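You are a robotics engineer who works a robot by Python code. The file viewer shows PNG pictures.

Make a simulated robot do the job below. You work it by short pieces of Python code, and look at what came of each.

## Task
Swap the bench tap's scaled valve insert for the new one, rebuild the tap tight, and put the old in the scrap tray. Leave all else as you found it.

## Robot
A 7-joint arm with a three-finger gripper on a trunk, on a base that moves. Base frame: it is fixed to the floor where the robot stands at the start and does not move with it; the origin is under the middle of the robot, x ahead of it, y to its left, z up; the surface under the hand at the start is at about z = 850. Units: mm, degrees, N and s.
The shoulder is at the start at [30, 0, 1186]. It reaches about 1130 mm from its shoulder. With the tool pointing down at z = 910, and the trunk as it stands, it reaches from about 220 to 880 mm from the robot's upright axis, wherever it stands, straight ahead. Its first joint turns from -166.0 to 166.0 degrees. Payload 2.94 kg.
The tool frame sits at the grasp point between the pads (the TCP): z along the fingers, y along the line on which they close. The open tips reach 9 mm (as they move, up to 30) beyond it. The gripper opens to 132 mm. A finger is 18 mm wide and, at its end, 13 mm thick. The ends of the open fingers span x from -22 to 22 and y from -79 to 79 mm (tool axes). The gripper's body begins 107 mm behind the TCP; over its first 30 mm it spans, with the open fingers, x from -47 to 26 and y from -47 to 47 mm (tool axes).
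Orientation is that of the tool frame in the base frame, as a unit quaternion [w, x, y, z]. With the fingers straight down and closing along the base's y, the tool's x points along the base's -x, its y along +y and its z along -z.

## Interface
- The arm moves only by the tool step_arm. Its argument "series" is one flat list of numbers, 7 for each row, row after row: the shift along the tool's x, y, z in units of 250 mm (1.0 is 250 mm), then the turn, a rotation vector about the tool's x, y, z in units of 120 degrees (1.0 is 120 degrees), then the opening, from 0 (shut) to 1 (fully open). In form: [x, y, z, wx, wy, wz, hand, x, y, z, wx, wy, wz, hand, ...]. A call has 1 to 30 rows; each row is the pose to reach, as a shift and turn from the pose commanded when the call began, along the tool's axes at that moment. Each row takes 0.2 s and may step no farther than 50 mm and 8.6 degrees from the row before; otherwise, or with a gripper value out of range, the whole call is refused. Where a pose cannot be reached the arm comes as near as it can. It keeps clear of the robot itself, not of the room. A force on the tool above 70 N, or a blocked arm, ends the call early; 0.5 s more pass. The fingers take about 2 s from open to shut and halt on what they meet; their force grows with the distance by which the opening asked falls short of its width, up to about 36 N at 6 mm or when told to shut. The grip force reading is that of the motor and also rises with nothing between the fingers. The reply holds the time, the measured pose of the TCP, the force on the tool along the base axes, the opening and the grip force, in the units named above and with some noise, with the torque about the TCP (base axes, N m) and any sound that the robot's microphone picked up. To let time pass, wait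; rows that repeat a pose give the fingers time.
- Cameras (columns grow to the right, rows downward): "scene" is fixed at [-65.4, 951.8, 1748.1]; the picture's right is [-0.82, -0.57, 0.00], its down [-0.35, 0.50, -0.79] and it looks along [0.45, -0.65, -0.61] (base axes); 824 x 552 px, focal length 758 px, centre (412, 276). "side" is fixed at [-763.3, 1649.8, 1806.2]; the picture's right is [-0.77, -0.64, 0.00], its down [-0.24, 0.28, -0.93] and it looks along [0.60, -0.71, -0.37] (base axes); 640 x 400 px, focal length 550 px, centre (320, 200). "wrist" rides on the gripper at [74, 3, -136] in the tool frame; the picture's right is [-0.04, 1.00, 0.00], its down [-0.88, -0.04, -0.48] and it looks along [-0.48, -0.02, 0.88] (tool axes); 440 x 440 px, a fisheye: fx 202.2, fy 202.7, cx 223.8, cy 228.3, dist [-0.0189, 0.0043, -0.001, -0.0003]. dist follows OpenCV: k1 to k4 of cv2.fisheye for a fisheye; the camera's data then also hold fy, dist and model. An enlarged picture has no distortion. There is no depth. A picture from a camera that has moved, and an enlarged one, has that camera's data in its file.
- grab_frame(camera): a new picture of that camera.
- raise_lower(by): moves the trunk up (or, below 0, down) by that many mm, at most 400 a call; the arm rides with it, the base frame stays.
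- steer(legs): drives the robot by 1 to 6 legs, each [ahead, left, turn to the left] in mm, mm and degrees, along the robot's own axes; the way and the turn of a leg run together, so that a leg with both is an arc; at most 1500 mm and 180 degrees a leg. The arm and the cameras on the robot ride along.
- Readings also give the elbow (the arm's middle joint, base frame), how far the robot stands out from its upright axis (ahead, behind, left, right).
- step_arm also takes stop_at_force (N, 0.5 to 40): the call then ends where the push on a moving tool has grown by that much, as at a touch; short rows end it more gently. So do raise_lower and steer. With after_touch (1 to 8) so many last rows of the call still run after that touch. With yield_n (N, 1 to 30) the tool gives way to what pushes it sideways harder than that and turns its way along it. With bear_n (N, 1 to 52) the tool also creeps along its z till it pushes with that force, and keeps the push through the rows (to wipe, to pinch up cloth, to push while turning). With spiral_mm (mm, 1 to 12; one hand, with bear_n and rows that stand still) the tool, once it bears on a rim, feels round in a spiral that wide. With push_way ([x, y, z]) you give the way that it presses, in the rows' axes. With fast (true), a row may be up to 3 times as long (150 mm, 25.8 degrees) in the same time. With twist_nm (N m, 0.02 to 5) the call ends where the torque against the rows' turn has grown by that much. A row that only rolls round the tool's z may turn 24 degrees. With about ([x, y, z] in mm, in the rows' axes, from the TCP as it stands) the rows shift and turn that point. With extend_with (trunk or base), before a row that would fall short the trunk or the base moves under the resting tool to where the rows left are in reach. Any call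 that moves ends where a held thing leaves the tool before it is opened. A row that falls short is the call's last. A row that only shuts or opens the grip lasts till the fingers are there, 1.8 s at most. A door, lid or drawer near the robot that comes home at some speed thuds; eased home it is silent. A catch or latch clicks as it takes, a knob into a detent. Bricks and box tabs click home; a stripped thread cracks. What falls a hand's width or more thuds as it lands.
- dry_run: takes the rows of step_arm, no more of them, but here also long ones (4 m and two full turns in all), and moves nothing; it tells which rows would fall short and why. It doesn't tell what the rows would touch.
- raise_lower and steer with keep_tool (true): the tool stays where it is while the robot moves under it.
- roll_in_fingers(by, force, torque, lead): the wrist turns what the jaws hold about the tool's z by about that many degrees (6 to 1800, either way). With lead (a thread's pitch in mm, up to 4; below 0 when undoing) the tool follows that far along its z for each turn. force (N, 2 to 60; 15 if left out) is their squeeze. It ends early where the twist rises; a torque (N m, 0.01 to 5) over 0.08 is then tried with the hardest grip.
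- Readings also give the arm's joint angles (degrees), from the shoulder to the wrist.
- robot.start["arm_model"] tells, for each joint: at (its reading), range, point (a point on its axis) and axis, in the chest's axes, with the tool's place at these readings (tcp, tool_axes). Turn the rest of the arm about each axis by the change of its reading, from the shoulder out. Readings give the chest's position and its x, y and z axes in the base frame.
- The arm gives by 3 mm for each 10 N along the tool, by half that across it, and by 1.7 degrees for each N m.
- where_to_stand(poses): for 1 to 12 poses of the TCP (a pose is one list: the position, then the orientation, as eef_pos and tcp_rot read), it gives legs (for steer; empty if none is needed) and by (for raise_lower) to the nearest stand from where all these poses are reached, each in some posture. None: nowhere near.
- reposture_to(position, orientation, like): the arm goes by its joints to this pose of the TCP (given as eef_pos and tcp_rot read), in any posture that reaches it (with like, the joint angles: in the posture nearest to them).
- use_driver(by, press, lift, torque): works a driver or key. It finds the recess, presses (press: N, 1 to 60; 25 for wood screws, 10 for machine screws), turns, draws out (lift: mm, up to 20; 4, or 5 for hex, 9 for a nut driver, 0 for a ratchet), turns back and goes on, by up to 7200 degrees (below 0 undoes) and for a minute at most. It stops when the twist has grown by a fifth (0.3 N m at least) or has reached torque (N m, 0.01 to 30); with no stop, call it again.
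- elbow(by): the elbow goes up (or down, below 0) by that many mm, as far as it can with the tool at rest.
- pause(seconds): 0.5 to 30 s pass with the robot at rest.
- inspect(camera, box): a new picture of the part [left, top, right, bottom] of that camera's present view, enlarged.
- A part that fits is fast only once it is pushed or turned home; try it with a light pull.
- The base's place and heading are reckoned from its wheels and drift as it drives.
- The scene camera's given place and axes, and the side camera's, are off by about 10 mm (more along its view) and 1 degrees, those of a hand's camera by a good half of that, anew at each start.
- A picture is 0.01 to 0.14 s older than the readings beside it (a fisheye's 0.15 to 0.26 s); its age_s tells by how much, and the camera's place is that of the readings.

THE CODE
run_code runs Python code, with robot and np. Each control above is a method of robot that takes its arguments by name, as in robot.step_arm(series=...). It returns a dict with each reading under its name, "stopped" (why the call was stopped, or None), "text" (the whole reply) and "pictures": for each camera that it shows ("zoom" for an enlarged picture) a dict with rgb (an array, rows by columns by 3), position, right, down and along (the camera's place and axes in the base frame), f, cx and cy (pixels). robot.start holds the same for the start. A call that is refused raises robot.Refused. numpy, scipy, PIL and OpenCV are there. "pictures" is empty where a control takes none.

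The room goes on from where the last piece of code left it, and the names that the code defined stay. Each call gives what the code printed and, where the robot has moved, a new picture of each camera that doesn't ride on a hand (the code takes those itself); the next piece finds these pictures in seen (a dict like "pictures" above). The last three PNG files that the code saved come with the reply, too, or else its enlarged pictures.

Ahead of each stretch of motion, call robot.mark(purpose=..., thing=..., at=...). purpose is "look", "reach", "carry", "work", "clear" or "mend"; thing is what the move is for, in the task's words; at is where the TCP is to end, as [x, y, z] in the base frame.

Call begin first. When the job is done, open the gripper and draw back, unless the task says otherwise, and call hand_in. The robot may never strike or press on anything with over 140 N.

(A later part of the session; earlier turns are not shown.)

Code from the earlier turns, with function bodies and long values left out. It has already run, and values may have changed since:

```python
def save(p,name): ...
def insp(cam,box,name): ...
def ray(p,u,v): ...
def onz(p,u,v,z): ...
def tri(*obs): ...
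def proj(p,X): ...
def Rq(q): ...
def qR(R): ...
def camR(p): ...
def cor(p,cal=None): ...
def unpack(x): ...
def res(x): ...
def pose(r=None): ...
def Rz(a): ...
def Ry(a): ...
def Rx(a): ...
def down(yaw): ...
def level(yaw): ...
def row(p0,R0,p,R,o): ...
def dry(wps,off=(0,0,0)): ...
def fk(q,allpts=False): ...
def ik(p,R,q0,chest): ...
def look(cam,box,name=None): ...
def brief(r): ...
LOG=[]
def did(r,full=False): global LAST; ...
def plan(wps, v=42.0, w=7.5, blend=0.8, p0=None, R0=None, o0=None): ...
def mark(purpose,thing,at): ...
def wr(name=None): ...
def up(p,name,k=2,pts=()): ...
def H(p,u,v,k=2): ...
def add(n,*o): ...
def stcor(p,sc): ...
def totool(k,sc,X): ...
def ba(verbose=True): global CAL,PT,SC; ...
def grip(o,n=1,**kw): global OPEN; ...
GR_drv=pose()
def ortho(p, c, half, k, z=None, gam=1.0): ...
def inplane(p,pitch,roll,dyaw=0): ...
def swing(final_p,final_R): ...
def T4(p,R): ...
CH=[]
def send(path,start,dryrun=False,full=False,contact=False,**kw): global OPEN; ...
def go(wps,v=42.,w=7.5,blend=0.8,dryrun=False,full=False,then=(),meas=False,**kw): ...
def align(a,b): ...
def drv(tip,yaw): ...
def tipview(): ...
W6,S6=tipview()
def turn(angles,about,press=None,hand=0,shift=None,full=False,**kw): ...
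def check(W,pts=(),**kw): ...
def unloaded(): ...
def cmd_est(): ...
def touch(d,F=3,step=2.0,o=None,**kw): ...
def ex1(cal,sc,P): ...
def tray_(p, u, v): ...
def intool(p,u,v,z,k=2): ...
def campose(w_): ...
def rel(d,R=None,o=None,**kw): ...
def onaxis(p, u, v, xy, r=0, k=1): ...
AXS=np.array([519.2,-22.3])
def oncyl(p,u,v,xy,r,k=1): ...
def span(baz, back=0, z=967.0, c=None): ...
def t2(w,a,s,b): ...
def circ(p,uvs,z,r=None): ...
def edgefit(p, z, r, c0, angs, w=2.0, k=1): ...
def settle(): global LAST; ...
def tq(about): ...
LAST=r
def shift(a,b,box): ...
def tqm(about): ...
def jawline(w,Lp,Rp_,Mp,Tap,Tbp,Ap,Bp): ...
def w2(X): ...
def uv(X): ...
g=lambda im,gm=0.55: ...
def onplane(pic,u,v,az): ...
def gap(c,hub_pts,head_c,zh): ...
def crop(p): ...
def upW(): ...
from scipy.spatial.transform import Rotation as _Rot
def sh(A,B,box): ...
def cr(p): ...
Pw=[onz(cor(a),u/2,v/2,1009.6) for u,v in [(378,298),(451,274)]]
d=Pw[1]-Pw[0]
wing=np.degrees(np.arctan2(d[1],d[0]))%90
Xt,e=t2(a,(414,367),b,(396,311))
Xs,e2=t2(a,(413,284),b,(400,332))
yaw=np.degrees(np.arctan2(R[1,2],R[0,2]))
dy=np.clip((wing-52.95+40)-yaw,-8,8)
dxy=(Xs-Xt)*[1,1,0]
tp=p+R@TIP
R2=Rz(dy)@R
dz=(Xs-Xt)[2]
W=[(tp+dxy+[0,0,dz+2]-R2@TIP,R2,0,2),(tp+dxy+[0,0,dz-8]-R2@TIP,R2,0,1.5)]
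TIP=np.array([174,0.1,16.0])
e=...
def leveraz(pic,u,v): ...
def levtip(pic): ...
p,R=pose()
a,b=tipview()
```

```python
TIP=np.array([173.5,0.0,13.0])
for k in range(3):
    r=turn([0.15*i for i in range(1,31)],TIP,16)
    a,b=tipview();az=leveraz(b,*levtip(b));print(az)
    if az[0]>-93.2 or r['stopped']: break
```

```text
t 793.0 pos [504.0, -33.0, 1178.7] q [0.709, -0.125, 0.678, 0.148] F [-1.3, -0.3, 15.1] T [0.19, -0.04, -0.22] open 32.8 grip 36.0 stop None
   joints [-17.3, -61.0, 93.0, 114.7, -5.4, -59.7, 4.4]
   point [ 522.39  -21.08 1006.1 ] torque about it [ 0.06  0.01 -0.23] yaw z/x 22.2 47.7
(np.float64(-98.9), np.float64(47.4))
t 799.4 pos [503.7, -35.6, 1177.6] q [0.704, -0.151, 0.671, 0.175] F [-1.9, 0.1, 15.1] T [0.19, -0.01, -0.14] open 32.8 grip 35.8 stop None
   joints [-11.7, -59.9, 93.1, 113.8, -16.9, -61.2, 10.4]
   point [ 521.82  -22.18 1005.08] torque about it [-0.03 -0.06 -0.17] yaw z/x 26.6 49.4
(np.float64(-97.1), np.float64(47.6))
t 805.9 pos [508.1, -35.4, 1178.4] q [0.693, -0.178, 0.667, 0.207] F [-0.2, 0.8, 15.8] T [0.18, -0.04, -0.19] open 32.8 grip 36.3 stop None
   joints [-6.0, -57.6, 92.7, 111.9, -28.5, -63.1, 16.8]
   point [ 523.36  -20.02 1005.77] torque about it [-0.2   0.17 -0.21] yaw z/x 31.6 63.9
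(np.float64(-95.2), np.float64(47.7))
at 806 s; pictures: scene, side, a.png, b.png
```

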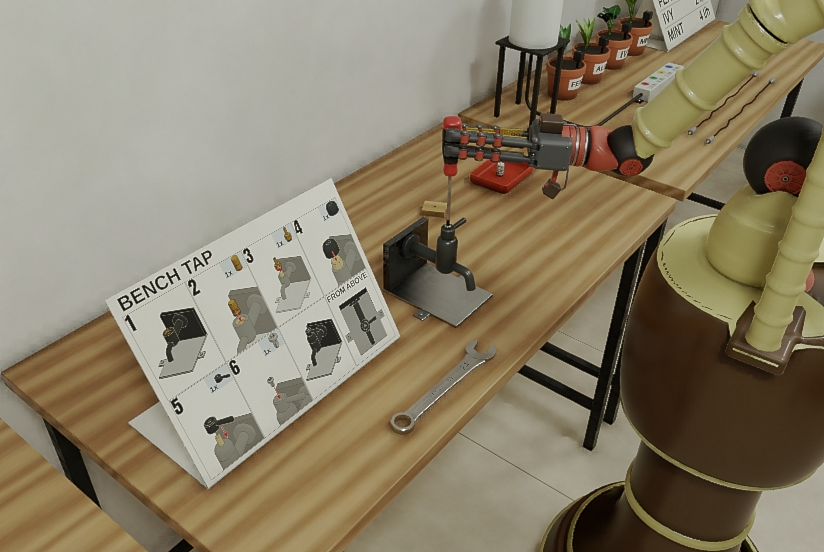

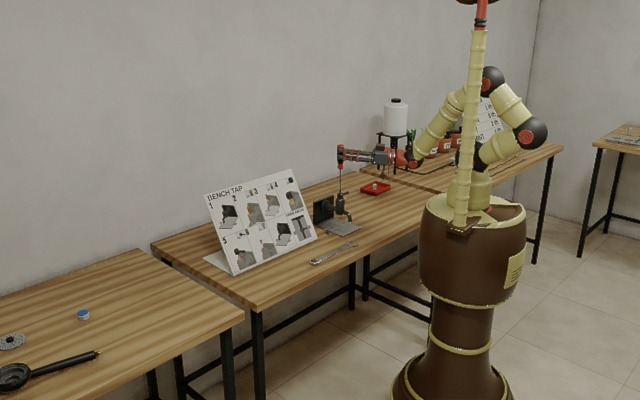

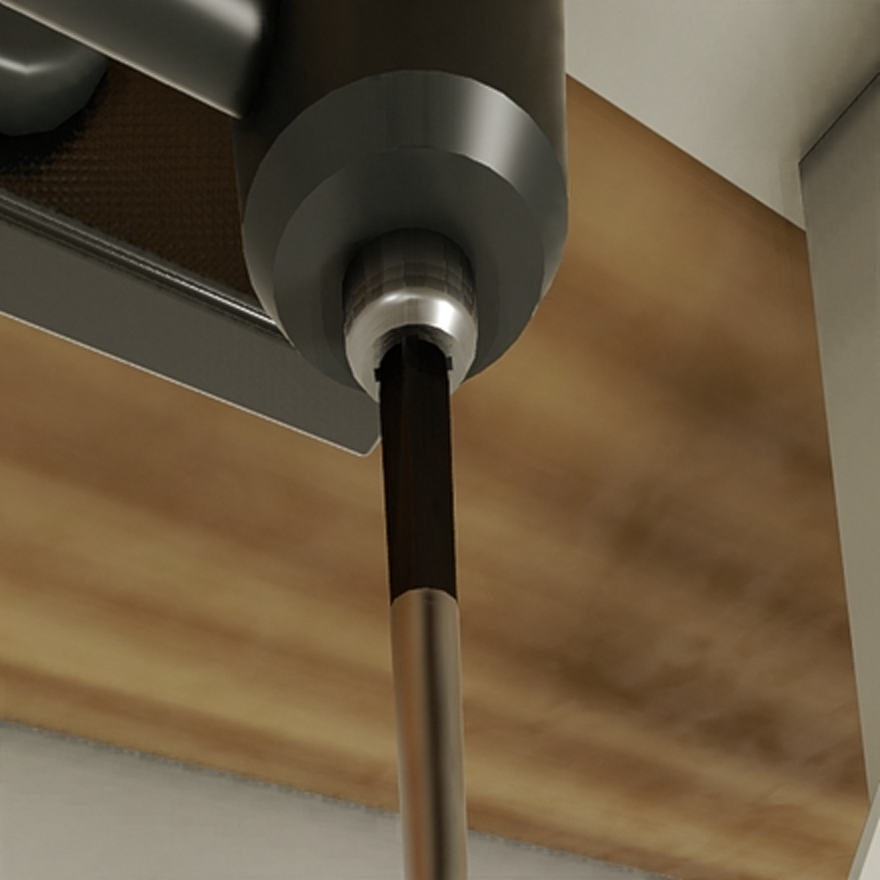

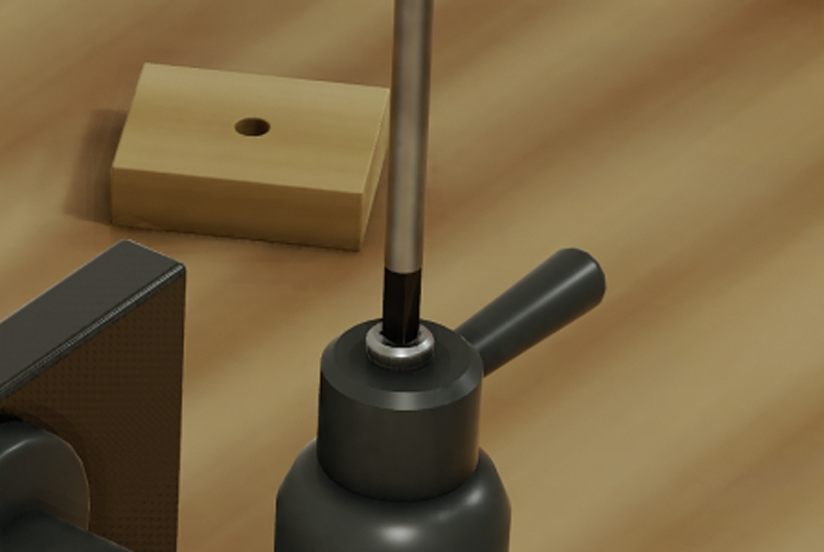

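```python
r=turn([0.15*i for i in range(1,31)],TIP,16)
a,b=tipview();print(leveraz(b,*levtip(b)))
p,R=pose();yaw=np.degrees(np.arctan2(R[1,2],R[0,2]))
mark('work','screw',drv(p+R@TIP,3)[0])
tot=yaw-11;n=int(np.ceil(tot/5))
r=turn([-tot*i/n for i in range(1,n+1)],TIP,20,twist_nm=0.7)
a,b=tipview();print(leveraz(b,*levtip(b)))
```

```text
t 812.3 pos [507.5, -36.8, 1178.7] q [0.688, -0.203, 0.656, 0.233] F [-0.6, 1.5, 15.8] T [0.37, -0.08, -0.16] open 32.8 grip 35.9 stop None
   joints [-1.4, -55.2, 93.2, 109.5, -37.6, -66.7, 20.7]
   point [ 523.21  -19.76 1006.26] torque about it [-0.16  0.06 -0.19] yaw z/x 35.9 61.1
(np.float64(-93.2), np.float64(47.9))
t 813.8 pos [502.8, -28.5, 1177.9] q [0.723, -0.067, 0.683, 0.081] F [-0.8, -1.3, 21.3] T [-0.13, -0.42, 0.22] open 32.8 grip 35.8 stop None
   joints [-31.2, -58.8, 93.2, 113.0, 22.2, -62.9, -11.0]
   point [ 524.89  -21.36 1005.47] torque about it [-0.06 -0.09  0.24] yaw z/x 12.0 25.3
(np.float64(-93.5), np.float64(47.8))
at 814 s; pictures: scene, side, a.png, b.png
```

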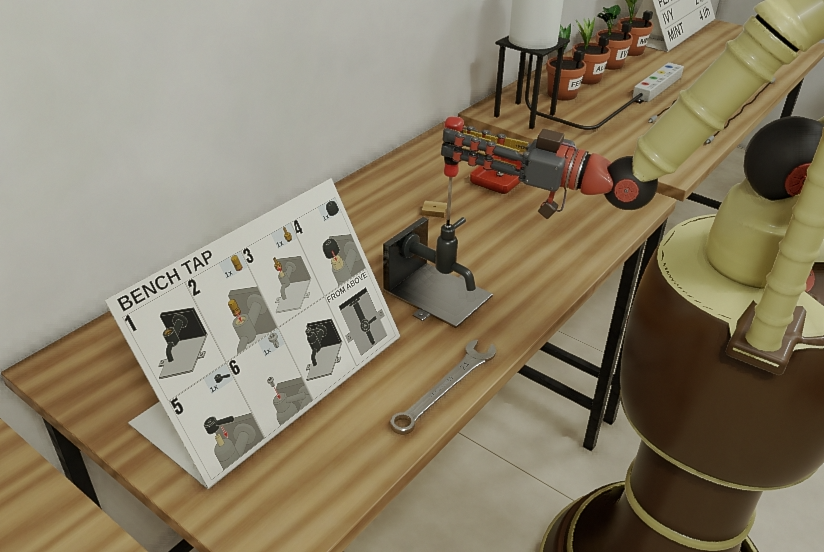

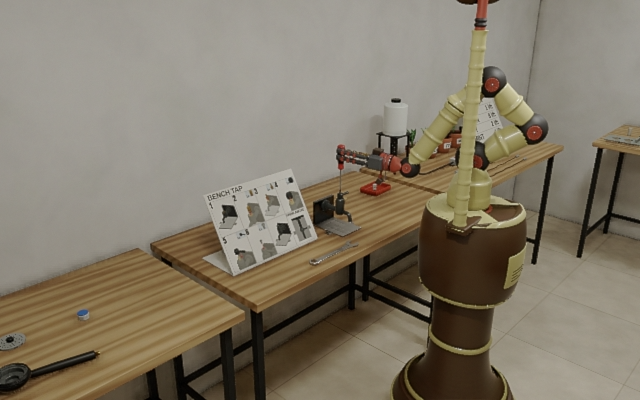

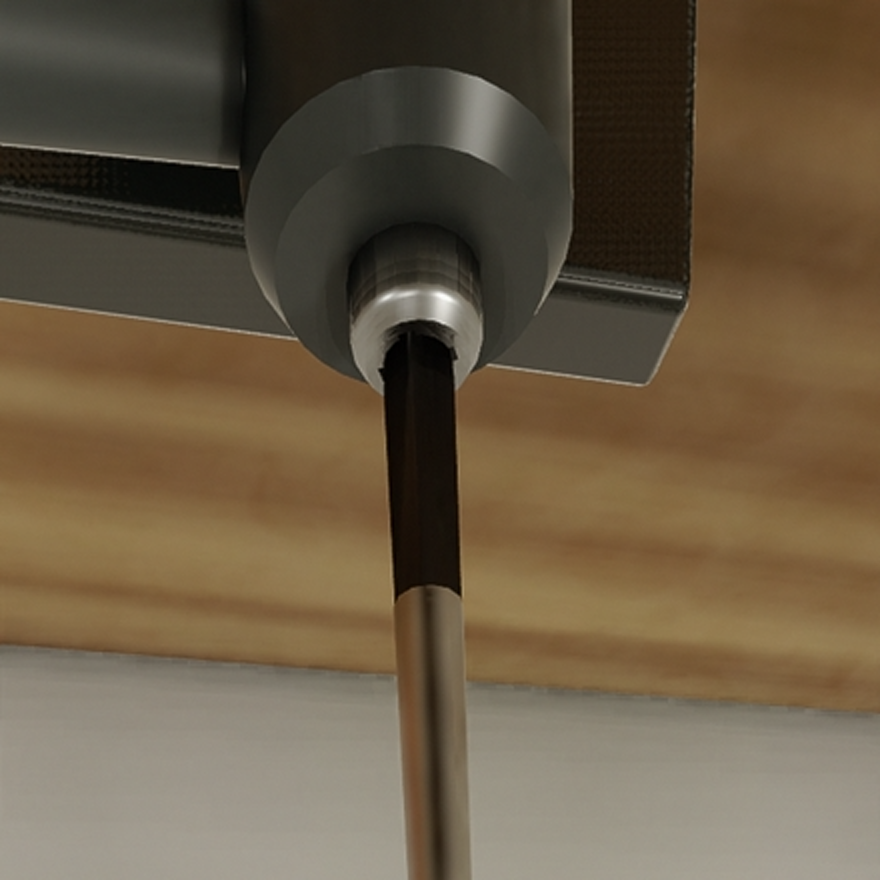

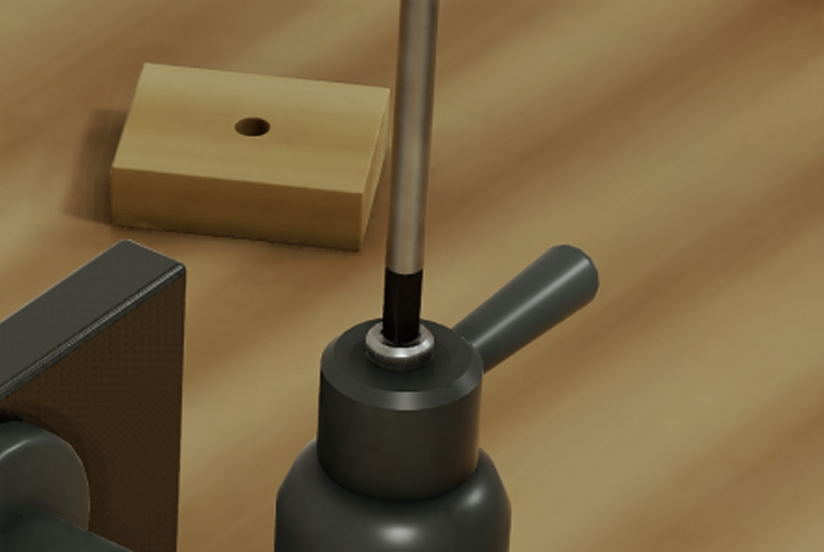

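```python
r=turn([-1.25*i for i in range(1,17)],TIP,20,twist_nm=0.33,full=True)
a,b=tipview();print(leveraz(b,*levtip(b)))
```

```text
time_s: 815.8
eef_pos: [503.4, -25.7, 1177.1]
tcp_rot: [0.724, -0.028, 0.688, 0.036]
force: [-2.3, -0.8, 3.1]
torque: [-0.13, 0.27, 0.15]
opening: 32.8
finger_force: 35.5
joint angles: [-38.8, -55.5, 92.5, 110.3, 37.6, -66.3, -18.7]
elbow: [33.7, -213.9, 1488.4]
joints allow a turn about the tool's z of: [190.0, -160.0]
trunk travel left (down, up): [-275.0, 265.0]
robot x, y, heading: [17.8, -200.2, 0.4]
stands out: [518.0, 277.0, 270.0, 270.0]
chest position: [19.4, -200.6, 1210.2]
chest axes: [[1.0, 0.0051, -0.0011], [-0.0051, 1.0, -0.0013], [0.0011, 0.0013, 1.0]]
stopped in row 8: the torque grew by the amount asked; the commanded pose is now the measured one
   point [ 525.06  -22.17 1004.5 ] torque about it [-0.   -0.06  0.16] yaw z/x 5.2 15.1
(np.float64(-94.1), np.float64(47.7))
at 816 s; pictures: scene, side, a.png, b.png
```

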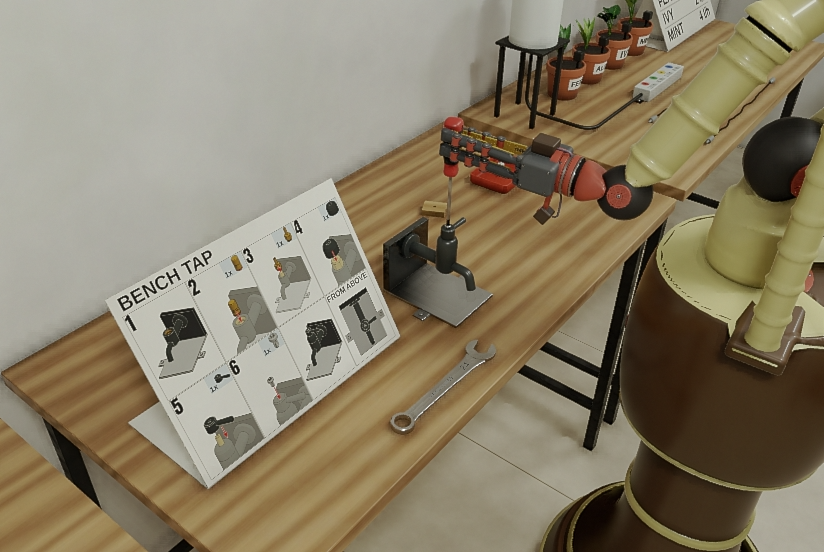

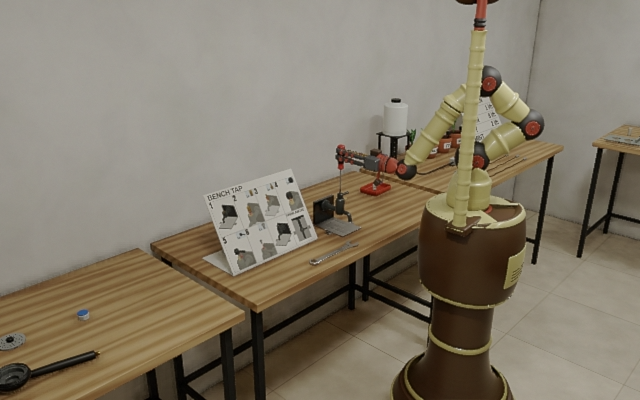

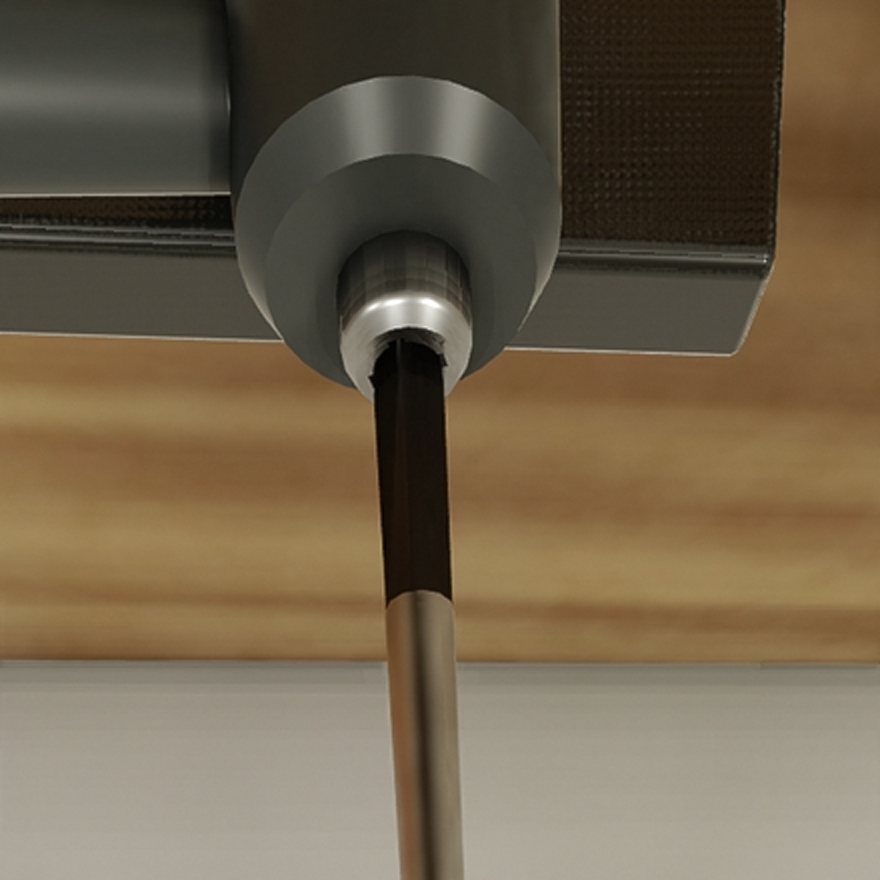

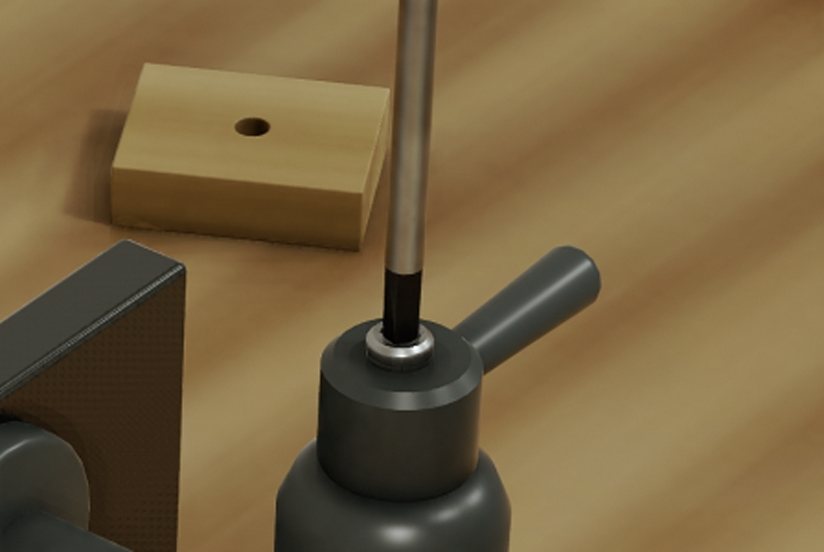

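```python
p,R=pose();q0=np.array(LAST['joint angles']);ch=np.array(LAST['chest position'])
Xb,e=t2(a,(418,600),b,(402,273));Bt=R.T@(Xb-p);print('shaft mark in tool',Bt,e)
w=wr();up(w,'w.png')
Gp,GR=GR_drv
for L in LOG[:8]: print(L['time_s'],L['eef_pos'],L['joint angles'],L['chest position'][2],L['opening'])
TIP=np.array([173.0,0.0,11.0])
R_put=GR@Ry(-2.7)
print('old tip',Gp+GR@np.array([175.7,2.1,19.8]),'new tip',Gp+R_put@TIP,'old handle',Gp+GR@np.array([0,0.5,17.5]),Gp+R_put@np.array([0,0.5,18]))
ps=p+[0,0,40];qs,e=ik(ps,R,q0,ch);print(qs.round(0),e)
pe=Gp+[-5,0,70]
for guess in ([-3,45,30,50,0,55,90],[-3,45,30,50,0,55,-90],[-3,20,70,30,0,60,-90]):
    q1,e=ik(pe,R_put,np.array(guess,float),ch);print('target',q1.round(0),round(e,1))
    if e>1: continue
    for t in np.linspace(0,1,11):
        a_,B,pts=fk(qs+(q1-qs)*t,True);a_=a_+ch
        print('  ',a_.round(0),'tip',(a_+B@TIP).round(0),'cam',(a_+B@np.array([74,3,-136.])).round(0),'wrist',(pts[5]+ch).round(0))
```

```text
shaft mark in tool [156.61   0.7    8.57] [0.2, 0.2]
2.0 [516.8, -178.5, 1191.1] [-2.6, -3.5, 17.0, 104.1, 0.0, 62.3, 2.6] 1183.6 131.9
7.0 [892.3, -137.7, 961.9] [-3.9, 62.0, 6.4, 40.9, 0.0, 67.3, 94.3] 1185.2 62.2
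9.2 [895.7, -147.9, 884.3] [-4.5, 68.7, 7.0, 37.4, -4.1, 64.2, 100.6] 1185.2 45.7
10.1 [895.3, -147.4, 883.4] [-4.5, 68.4, 7.2, 37.8, -4.1, 63.9, 100.7] 1185.2 32.7
15.3 [507.1, -25.4, 1204.3] [-45.0, -18.2, 49.1, 127.7, 51.3, -76.0, -15.9] 1190.6 32.7
16.3 [502.3, -19.1, 1186.7] [-46.7, -16.4, 50.5, 126.8, 52.7, -77.6, -15.8] 1190.6 32.7
18.3 [501.7, -19.9, 1180.5] [-46.6, -15.9, 51.3, 126.5, 52.3, -78.3, -14.7] 1190.6 32.7
20.9 [502.2, -23.1, 1180.2] [-36.6, -19.8, 52.7, 130.9, 30.0, -75.8, -8.8] 1191.8 32.7
old tip [911.46  26.15 853.65] new tip [909.08  22.95 854.4 ] old handle [ 896.6  -148.51  865.98] [ 896.56 -149.38  865.55]
[-38. -57.  87. 112.  38. -62. -22.] 0.00033906529689887294
target [ -6.  66.  12.  29.  -7.  71. 102.] 0.0
   [ 503.  -26. 1217.] tip [ 523.  -22. 1045.] cam [ 372.  -34. 1136.] wrist [ 237.  -50. 1203.]
   [ 558.   23. 1222.] tip [ 548.   58. 1053.] cam [ 416.   15. 1163.] wrist [ 296.  -25. 1246.]
   [ 615.   63. 1220.] tip [ 573.  124. 1063.] cam [ 464.   56. 1186.] wrist [ 362.   -4. 1280.]
   [ 671.   91. 1208.] tip [ 600.  172. 1072.] cam [ 516.   86. 1203.] wrist [ 435.   11. 1306.]
   [ 726.  105. 1188.] tip [ 633.  202. 1079.] cam [ 573.  103. 1214.] wrist [ 511.   19. 1322.]
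   [ 778.  101. 1159.] tip [ 673.  213. 1079.] cam [ 634.  108. 1215.] wrist [ 587.   18. 1328.]
   [ 823.   80. 1122.] tip [ 719.  208. 1070.] cam [ 695.   99. 1208.] wrist [ 662.    8. 1324.]
   [ 860.   41. 1081.] tip [ 770.  186. 1050.] cam [ 756.   77. 1190.] wrist [ 731.  -11. 1310.]
   [ 885.  -12. 1037.] tip [ 822.  148. 1019.] cam [ 812.   43. 1161.] wrist [ 792.  -40. 1287.]
   [896. -76. 994.] tip [868.  94. 976.] cam [ 859.   -3. 1125.] wrist [ 842.  -76. 1256.]
   [ 890. -147.  953.] tip [904.  23. 924.] cam [ 893.  -60. 1081.] wrist [ 879. -118. 1220.]
target [  -6.   57.  -11.  100.  -89.    7. -172.] 172.6
target [  -6.   57.  -11.  100.  -89.    7. -172.] 172.6
at 816 s; pictures: w.png
```

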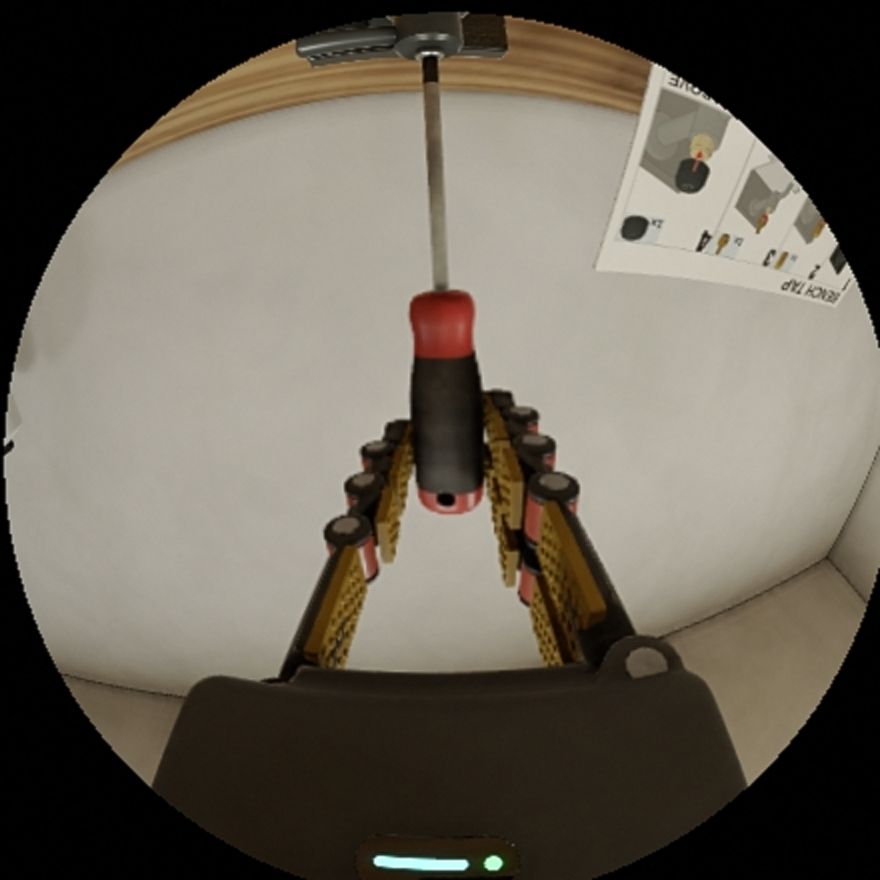

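```python
TIP=np.array([171.5,0.5,9.5]);R_put=GR@Ry(-3.3)
p,R=pose()
def backW():
    W=[(p+[0,0,22],R,0,12)]
    for q,pi,ro in [((560,-58,1222),86,1),((630,-88,1207),80,10),((695,-110,1185),68,25),((755,-125,1150),52,42),((805,-136,1105),35,60),((845,-145,1055),20,78),((872,-148,1000),8,92)]:
        W.append((q,inplane(q,pi,ro),0))
    return W+[((890,-146,940),R_put,0),((Gp[0],Gp[1]+2,897),R_put,0,16)]
W=backW()
check(W,[TIP,np.array([74,3,-136.])])
go(W,meas=True,dryrun=True)
```

```text
[ 503.  -26. 1178.] [ 521.  -22. 1007.] [ 372.  -34. 1097.] [-38. -55.  93. 109.  37. -66. -18.] 0.0
[ 503.  -26. 1184.] [ 521.  -22. 1013.] [ 372.  -34. 1103.] [-38. -55.  92. 110.  37. -65. -19.] 0.0
[ 507.  -28. 1195.] [ 524.  -24. 1024.] [ 375.  -38. 1115.] [-37. -56.  90. 111.  35. -63. -19.] 0.0
[ 528.  -39. 1208.] [ 537.  -36. 1037.] [ 393.  -58. 1134.] [-28. -57.  87. 112.  24. -54. -14.] 0.0
[ 562.  -58. 1217.] [ 558.  -51. 1045.] [ 424.  -85. 1152.] [-18. -55.  85. 109.   6. -44.  -2.] 0.0
[ 599.  -75. 1213.] [ 583.  -59. 1043.] [ 456.  -96. 1158.] [-13. -50.  84. 103.   0. -39.   6.] 0.0
[ 633.  -89. 1205.] [ 604.  -59. 1038.] [ 485.  -99. 1161.] [-11. -44.  83.  97.   1. -34.  11.] 0.0
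[ 660.  -98. 1197.] [ 618.  -54. 1036.] [ 509.  -98. 1166.] [-10. -39.  81.  92.   1. -28.  16.] 0.0
[ 685. -106. 1188.] [ 630.  -47. 1036.] [ 531.  -97. 1172.] [ -9. -34.  79.  87.   1. -22.  22.] 0.0
[ 707. -113. 1178.] [ 641.  -39. 1037.] [ 553.  -94. 1178.] [ -8. -30.  77.  83.   3. -15.  26.] 0.0
[ 726. -118. 1167.] [ 652.  -30. 1039.] [ 574.  -91. 1183.] [ -7. -24.  75.  79.   6.  -8.  28.] 0.0
[ 745. -122. 1156.] [ 665.  -22. 1042.] [ 598.  -89. 1189.] [ -7. -16.  68.  77.  12.  -3.  28.] 0.0
[ 762. -127. 1143.] [ 679.  -14. 1044.] [ 621.  -86. 1193.] [ -6. -15.  71.  68.  -6.   6.  51.] 0.0
[ 778. -130. 1130.] [ 694.   -6. 1045.] [ 646.  -82. 1195.] [-6. -9. 68. 63. -4. 13. 54.] 0.0
[ 793. -133. 1116.] [ 712.    2. 1047.] [ 671.  -80. 1196.] [-5. -2. 65. 59. -2. 20. 58.] 0.0
[ 807. -136. 1101.] [ 732.    8. 1047.] [ 698.  -78. 1195.] [-5.  4. 61. 55. -1. 26. 62.] 0.0
[ 820. -139. 1086.] [ 755.   14. 1044.] [ 726.  -76. 1191.] [-5. 10. 57. 50. -1. 33. 68.] 0.0
[ 833. -142. 1070.] [ 779.   18. 1039.] [ 754.  -75. 1185.] [-5. 17. 53. 46. -1. 39. 74.] 0.0
[ 846. -145. 1052.] [ 805.   21. 1031.] [ 784.  -75. 1176.] [-4. 25. 49. 41. -1. 46. 79.] 0.0
[ 857. -146. 1031.] [ 832.   23. 1016.] [ 813.  -74. 1160.] [-4. 33. 43. 36. -1. 53. 85.] 0.0
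[ 868. -147. 1006.] [859.  24. 994.] [ 843.  -73. 1139.] [-4. 42. 37. 31. -1. 60. 91.] 0.0
[ 880. -147.  973.] [884.  24. 955.] [ 871.  -66. 1105.] [-5. 53. 30. 25. -4. 66. 97.] 0.0
[ 889. -146.  941.] [901.  23. 914.] [ 890.  -59. 1068.] [ -6.  64.  23.  21.  -7.  71. 101.] 0.0
[ 892. -146.  921.] [906.  23. 892.] [ 895.  -57. 1047.] [ -6.  68.  20.  19.  -7.  72. 102.] 0.0
[ 894. -146.  906.] [908.  23. 876.] [ 897.  -56. 1032.] [ -6.  70.  19.  18.  -7.  72. 103.] 0.0
[ 895. -145.  898.] [909.  23. 869.] [ 898.  -56. 1025.] [ -6.  72.  18.  17.  -7.  72. 103.] 0.0
[ 895. -145.  897.] [909.  23. 868.] [ 898.  -56. 1024.] [ -6.  72.  18.  17.  -7.  72. 103.] 0.0
27 rows
every row is in reach
at 816 s; pictures: scene, side
```

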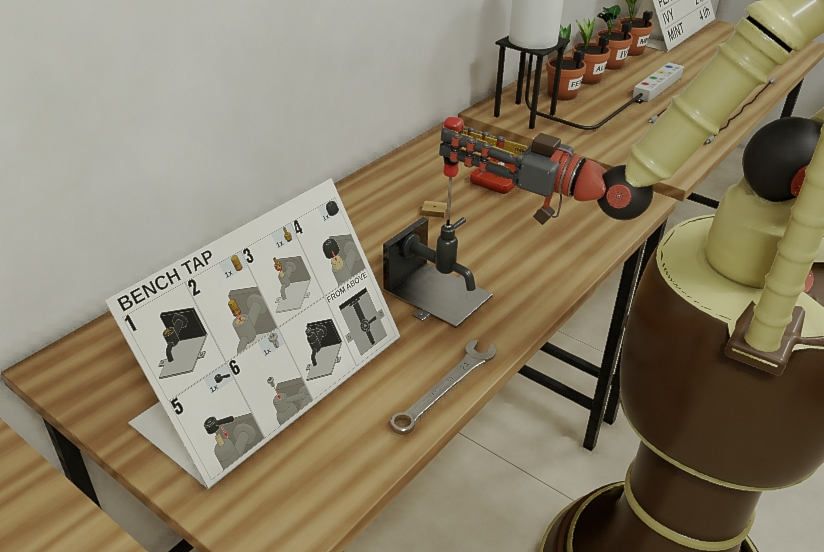

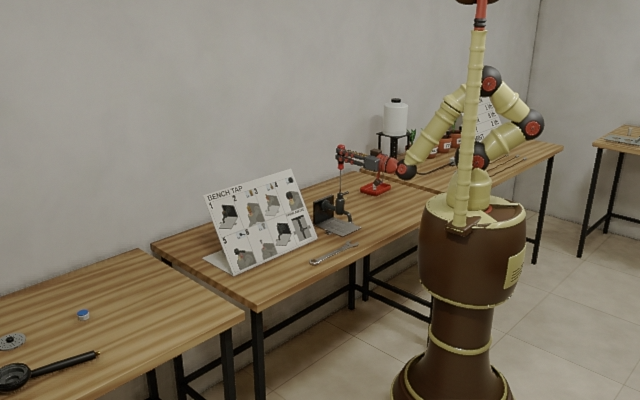

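```python
mark('carry','screwdriver',Gp)
r=go(backW(),meas=True,full=True)
w=wr();up(w,'w.png')
b=look('scene',[420,195,478,245],'b.png');print(leveraz(b,*levtip(b)))
for nm,box in dict(wall=(90,230,195,300),hubfront=(335,385,465,420),head=(362,344,440,376),lever=(520,235,615,320)).items():
    try: print(nm,sh(S6,b,box))
    except Exception as e: print(nm,'fail')
```

```text
27 rows
time_s: 819.9
eef_pos: [777.9, -130.3, 1129.9]
tcp_rot: [0.334, 0.358, 0.854, 0.178]
force: [0.1, -0.5, -0.1]
torque: [-0.01, 0.03, -0.05]
opening: 32.8
finger_force: 35.4
joint angles: [-5.2, 16.9, 15.9, 102.7, 13.4, -0.2, 37.6]
elbow: [267.0, -184.0, 1592.1]
out of reach, approached as far as the arm can: row 15 (row 15: the arm can't take that pose from this posture; short by 18.0 mm and 7.0 degrees)
joints allow a turn about the tool's z of: [280.0, -250.0]
trunk travel left (down, up): [-275.0, 265.0]
robot x, y, heading: [17.8, -200.2, 0.4]
stands out: [807.0, 277.0, 270.0, 270.0]
chest position: [23.9, -200.5, 1210.5]
chest axes: [[1.0, 0.005, -0.0046], [-0.005, 1.0, -0.0013], [0.0046, 0.0013, 1.0]]
   err [-117.4   15.1  232.9] [ -9.82 -38.13  48.21]
(np.float64(-94.0), np.float64(47.8))
wall (array([ 0.07, -0.17]), 0.991)
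hubfront (array([2.17, 1.05]), 0.939)
head (array([-0.34,  0.63]), 0.992)
lever (array([2.98, 0.91]), 0.988)
at 820 s; pictures: scene, side, w.png, b.png
```

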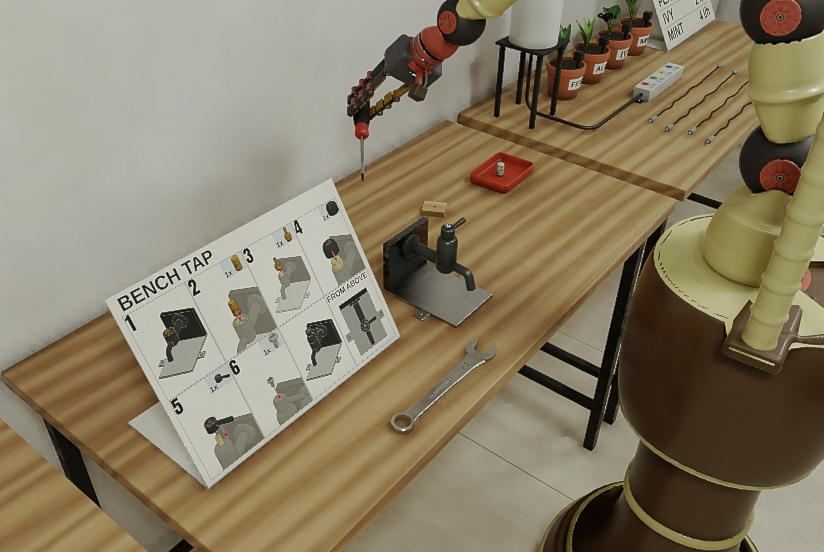

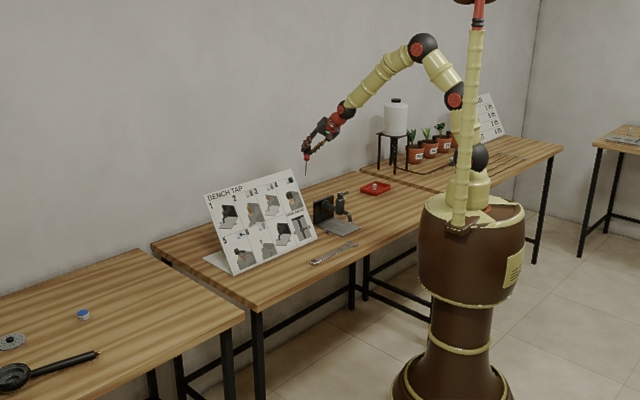

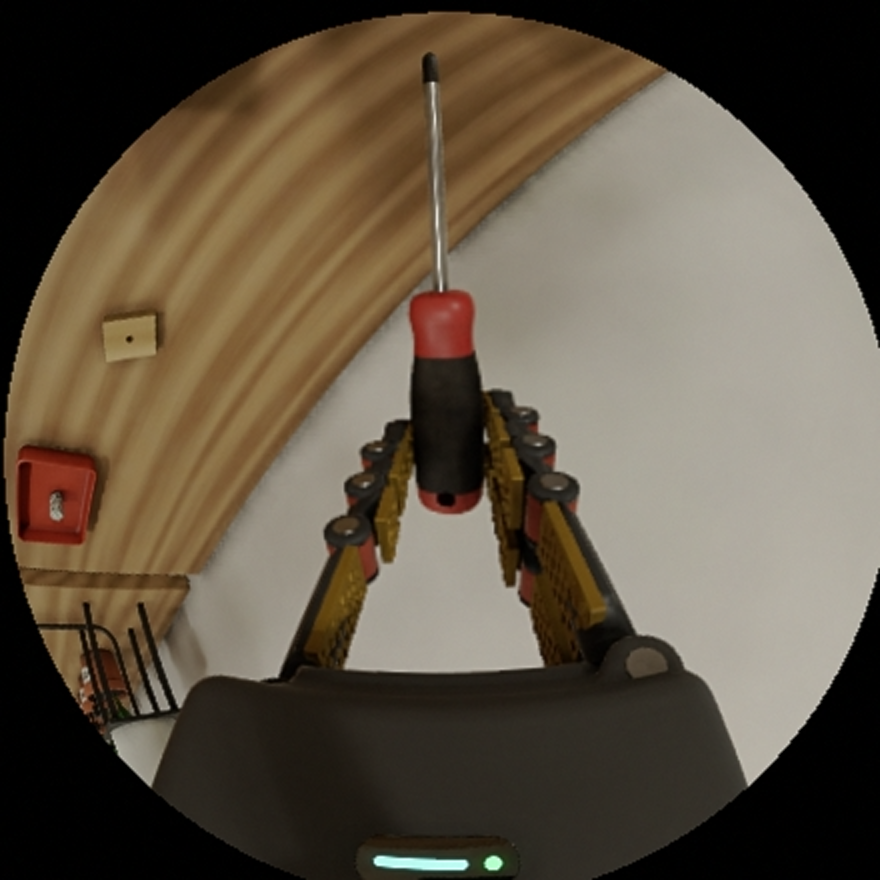

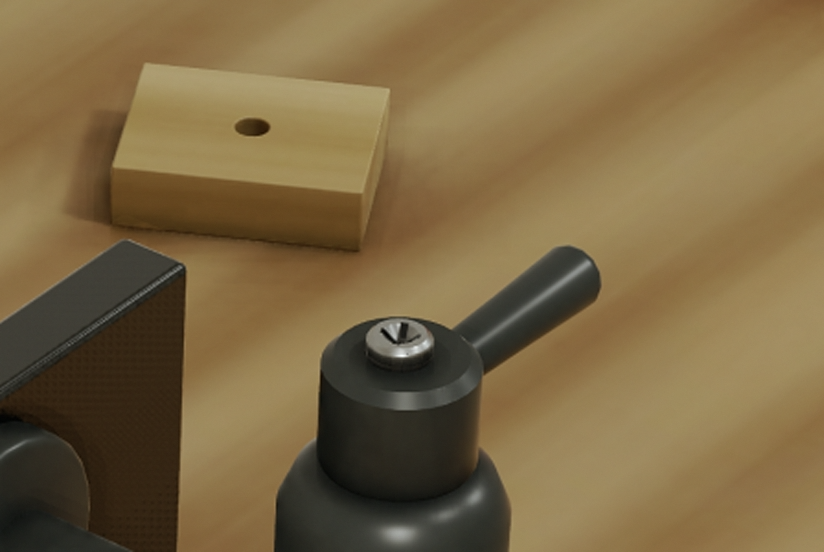

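```python
q0=np.array(LAST['joint angles']);ch=np.array(LAST['chest position'])
pe=np.array([891,-146,940.])
for guess,cz in (([-5,60,10,42,-5,66,101],0),([-5,60,10,42,-5,66,101],-40),([-5,50,40,20,-5,66,101],0)):
    c2=ch+[0,0,cz]
    q1,e=ik(pe,R_put,np.array(guess,float),c2);print('target',q1.round(0),round(e,1))
    for t in np.linspace(0,1,9):
        a_,B,pts=fk(q0+(q1-q0)*t,True);cc=ch+(c2-ch)*t;a_=a_+cc
        print('  ',a_.round(0),'tip',(a_+B@TIP).round(0),'cam',(a_+B@np.array([74,3,-136.])).round(0),'ends',(a_+B@np.array([-35,-35,30])).round(0),(a_+B@np.array([-35,35,30])).round(0))
```

```text
target [ -6.  68.   7.  36.  -8.  68. 103.] 0.0
   [ 776. -136. 1138.] tip [ 695.   -9. 1055.] cam [ 644.  -88. 1203.] ends [ 798. -183. 1113.] [ 832. -136. 1151.]
   [ 808. -124. 1115.] tip [ 726.   12. 1051.] cam [ 686.  -76. 1197.] ends [ 825. -170. 1085.] [ 866. -128. 1123.]
   [ 836. -116. 1091.] tip [ 757.   29. 1043.] cam [ 726.  -66. 1187.] ends [ 846. -162. 1056.] [ 893. -124. 1092.]
   [ 858. -113. 1065.] tip [ 786.   40. 1031.] cam [ 763.  -58. 1174.] ends [ 861. -157. 1028.] [ 914. -125. 1060.]
   [ 875. -113. 1039.] tip [ 815.   46. 1015.] cam [ 797.  -53. 1158.] ends [ 870. -157. 1001.] [ 929. -130. 1028.]
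   [ 887. -117. 1013.] tip [842.  48. 994.] cam [ 827.  -50. 1139.] ends [ 874. -160.  976.] [ 938. -140.  997.]
   [ 894. -124.  987.] tip [866.  44. 970.] cam [ 854.  -50. 1117.] ends [ 873. -165.  952.] [ 940. -153.  967.]
   [ 895. -134.  963.] tip [888.  36. 942.] cam [ 877.  -52. 1093.] ends [ 866. -173.  931.] [ 935. -169.  940.]
   [ 891. -146.  940.] tip [905.  23. 911.] cam [ 894.  -57. 1067.] ends [ 855. -182.  912.] [ 924. -187.  916.]
target [ -6.  66.   6.  36.  -7.  71. 103.] 0.0
   [ 776. -136. 1138.] tip [ 695.   -9. 1055.] cam [ 644.  -88. 1203.] ends [ 798. -183. 1113.] [ 832. -136. 1151.]
   [ 808. -124. 1114.] tip [ 726.   13. 1049.] cam [ 685.  -76. 1195.] ends [ 825. -170. 1083.] [ 865. -127. 1121.]
   [ 835. -116. 1089.] tip [ 756.   29. 1041.] cam [ 725.  -65. 1185.] ends [ 845. -161. 1054.] [ 892. -123. 1090.]
   [ 857. -112. 1063.] tip [ 785.   40. 1028.] cam [ 761.  -58. 1172.] ends [ 860. -157. 1026.] [ 913. -124. 1058.]
   [ 874. -113. 1037.] tip [ 813.   46. 1012.] cam [ 795.  -53. 1156.] ends [ 869. -156.  999.] [ 928. -130. 1026.]
   [ 886. -117. 1011.] tip [840.  48. 992.] cam [ 826.  -50. 1137.] ends [ 873. -159.  974.] [ 936. -139.  995.]
   [ 893. -124.  986.] tip [865.  44. 968.] cam [ 853.  -50. 1116.] ends [ 872. -165.  951.] [ 939. -153.  965.]
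   [ 894. -134.  962.] tip [887.  36. 941.] cam [ 876.  -52. 1092.] ends [ 865. -173.  930.] [ 935. -169.  939.]
   [ 891. -146.  940.] tip [905.  23. 911.] cam [ 894.  -57. 1067.] ends [ 855. -182.  912.] [ 924. -187.  916.]
target [ -6.  64.  26.  15.  -7.  74. 102.] 0.0
   [ 776. -136. 1138.] tip [ 695.   -9. 1055.] cam [ 644.  -88. 1203.] ends [ 798. -183. 1113.] [ 832. -136. 1151.]
   [ 815. -123. 1115.] tip [ 732.   14. 1051.] cam [ 692.  -75. 1196.] ends [ 831. -169. 1084.] [ 872. -126. 1123.]
   [ 847. -114. 1090.] tip [ 767.   30. 1042.] cam [ 736.  -64. 1187.] ends [ 857. -159. 1056.] [ 904. -122. 1092.]
   [ 872. -110. 1064.] tip [ 799.   42. 1030.] cam [ 776.  -56. 1173.] ends [ 875. -155. 1027.] [ 928. -122. 1059.]
   [ 890. -111. 1037.] tip [ 829.   48. 1013.] cam [ 811.  -51. 1157.] ends [ 886. -154. 1000.] [ 944. -127. 1027.]
   [ 901. -115. 1011.] tip [855.  49. 992.] cam [ 841.  -48. 1137.] ends [ 889. -158.  974.] [ 952. -137.  995.]
   [ 905. -123.  985.] tip [877.  46. 968.] cam [ 865.  -49. 1115.] ends [ 884. -164.  950.] [ 951. -151.  965.]
   [ 902. -133.  962.] tip [894.  37. 940.] cam [ 883.  -51. 1091.] ends [ 873. -172.  930.] [ 942. -168.  939.]
   [ 891. -146.  940.] tip [905.  23. 911.] cam [ 894.  -57. 1067.] ends [ 855. -182.  912.] [ 924. -187.  916.]
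at 820 s; pictures: none, as the robot has not moved
```

```python
pe=np.array([872,-146,950.])
q1,e=ik(pe,R_put,np.array([-5,56,10,46,-5,64,101.]),ch);print(q1.round(0))
qq=_Rot.from_matrix(R_put).as_quat();quat=[float(qq[3]),float(qq[0]),float(qq[1]),float(qq[2])]
mark('carry','screwdriver',Gp)
r=did(robot.reposture_to(position=[float(x) for x in pe],orientation=quat,like=[float(x) for x in q1]));CH.clear()
p,R=pose()
if np.linalg.norm(p-pe)<8 and not r['stopped']:
    r=go([((890,-146,912),R_put,0,22),((Gp[0],Gp[1]+2,892),R_put,0,14)],meas=True)
    r=touch((0,0,-14),F=3,step=2.0,o=0)
w=wr();up(w,'w.png')
s=look('scene',[300,110,420,200],'s.png')
```

```text
[ -6.  62.  10.  43.  -8.  64. 104.]
Traceback (most recent call last):
  File "code168", line 5, in <module>
    r=did(robot.reposture_to(position=[float(x) for x in pe],orientation=quat,like=[float(x) for x in q1]));CH.clear()
          ~~~~~~~~~~~~~~~~~~^^^^^^^^^^^^^^^^^^^^^^^^^^^^^^^^^^^^^^^^^^^^^^^^^^^^^^^^^^^^^^^^^^^^^^^^^^^^^^
Refused: it found no way there; nothing moved
at 820 s; pictures: scene, side
```

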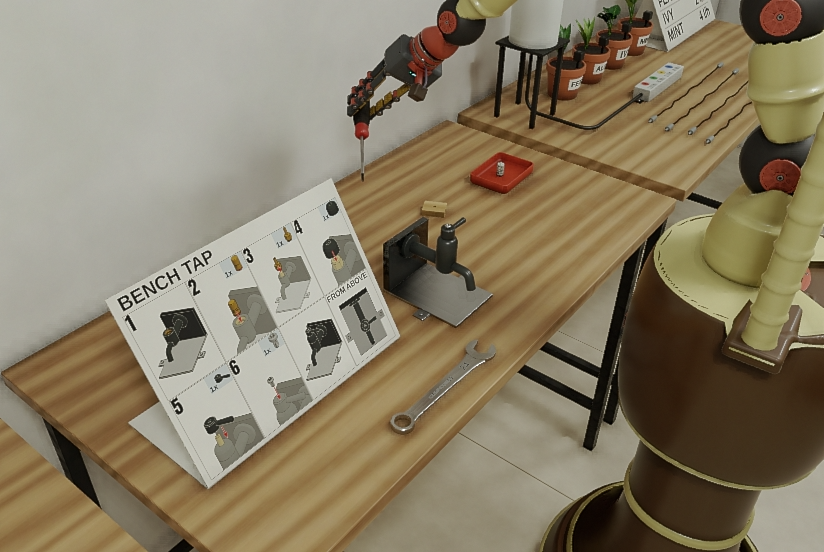

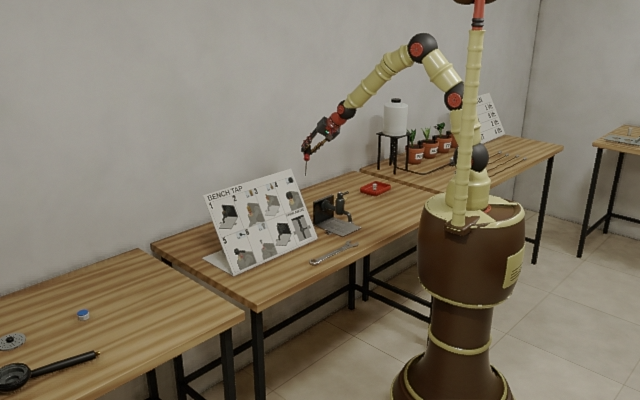

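```python
def repo(pe,Re,guess):
    q0=np.array(LAST['joint angles']);ch=np.array(LAST['chest position'])
    q1,e=ik(np.array(pe,float),Re,np.array(guess,float),ch);print(q1.round(0),round(e,1))
    qq=_Rot.from_matrix(Re).as_quat();quat=[float(qq[3]),float(qq[0]),float(qq[1]),float(qq[2])]
    try:
        r=did(robot.reposture_to(position=[float(x) for x in pe],orientation=quat,like=[float(x) for x in q1]));CH.clear();return r
    except robot.Refused as e: print('refused',e)
r=None
for q,pi,ro,gs in [((845,-145,1055),20,78,[-5,35,20,65,0,35,78]),((820,-140,1088),30,66,[-5,26,20,80,0,20,66])]:
    r=repo(q,inplane(q,pi,ro),gs)
    if r: break
print(pose()[0])
```

```text
[-4. 35. 21. 67. -0. 38. 78.] 0.0
refused it found no way there; nothing moved
[-5. 26. 21. 82. -0. 22. 66.] 0.0
refused it found no way there; nothing moved
[ 777.9 -130.3 1129.9]
at 820 s; pictures: scene, side
```

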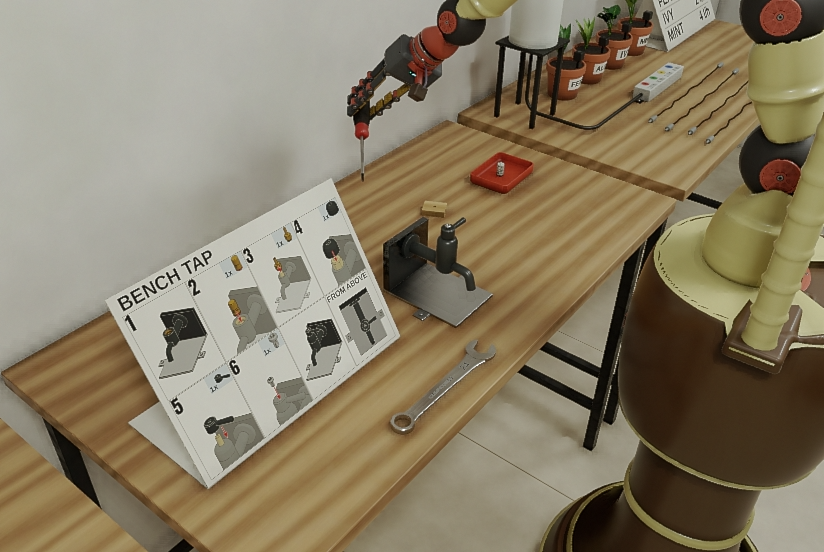

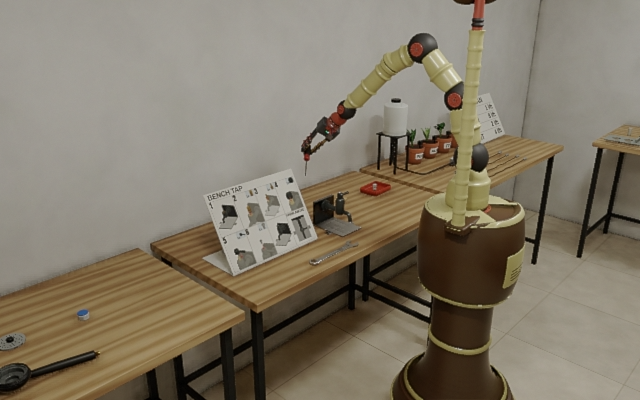

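```python
def restW():
    W=[]
    for q,pi,ro in [((805,-136,1105),35,60),((845,-145,1055),20,78),((872,-148,1000),8,92)]:
        W.append((q,inplane(q,pi,ro),0))
    return W+[((890,-146,940),R_put,0),((Gp[0],Gp[1]+2,897),R_put,0,16)]
check(restW(),[TIP])
go(restW(),meas=True,dryrun=True)
go(restW(),meas=True,dryrun=True,v=25,w=4)
```

```text
[ 779. -130. 1129.] [ 696.   -4. 1047.] [ -6.  24.   5. 108.  20.  -1.  32.] 0.0
[ 785. -132. 1123.] [ 704.   -1. 1048.] [ -6.  21.  13. 101.  -7.   3.  61.] 0.0
[ 799. -135. 1111.] [ 720.    5. 1048.] [-5. 25. 11. 97. -2. 10. 60.] 0.0
[ 812. -138. 1096.] [ 740.   10. 1046.] [-5. 29. 10. 92. -2. 17. 65.] 0.0
[ 825. -140. 1080.] [ 763.   15. 1042.] [-5. 34.  8. 87. -2. 24. 71.] 0.0
[ 837. -143. 1065.] [ 787.   19. 1037.] [-4. 38.  6. 81. -1. 31. 76.] 0.0
[ 849. -145. 1046.] [ 812.   22. 1027.] [-4. 44.  5. 75. -1. 39. 81.] 0.0
[ 860. -147. 1025.] [ 838.   23. 1012.] [-4. 50.  3. 68. -1. 46. 86.] 0.0
[ 871. -147. 1000.] [864.  24. 988.] [-4. 57.  1. 61. -1. 53. 92.] 0.0
[ 882. -147.  967.] [888.  24. 947.] [-5. 65. -1. 52. -5. 60. 99.] 0.0
[ 890. -146.  937.] [902.  23. 910.] [ -6.  71.  -3.  45.  -7.  65. 103.] 0.0
[ 893. -146.  919.] [907.  23. 890.] [ -6.  74.  -3.  42.  -8.  66. 103.] 0.0
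[ 894. -146.  905.] [909.  23. 876.] [ -6.  76.  -3.  41.  -8.  65. 103.] 0.0
[ 895. -145.  898.] [909.  23. 869.] [ -6.  77.  -3.  40.  -8.  65. 104.] 0.0
[ 895. -145.  897.] [909.  23. 868.] [ -6.  77.  -3.  40.  -8.  65. 104.] 0.0
15 rows
would fall short: row 2, 3, 4, 5, 6, 7, 8, 9, 10, 11, 12, 13, 14, 15 (row 2: the arm can't take that pose from this posture; short by 8.0 mm and 3.0 degrees; another posture of the arm reaches the last pose; with extend_with the robot looks for a place from which the rows are in reach)
22 rows
would fall short: row 2, 3, 4, 5, 6, 7, 8, 9, 10, 11, 12, 13, 14, 15, 16, 17, 18, 19, 20, 21, 22 (row 2: the arm can't take that pose from this posture; short by 4.0 mm and 2.0 degrees; another posture of the arm reaches the last pose; with extend_with the robot looks for a place from which the rows are in reach)
at 820 s; pictures: scene, side
```

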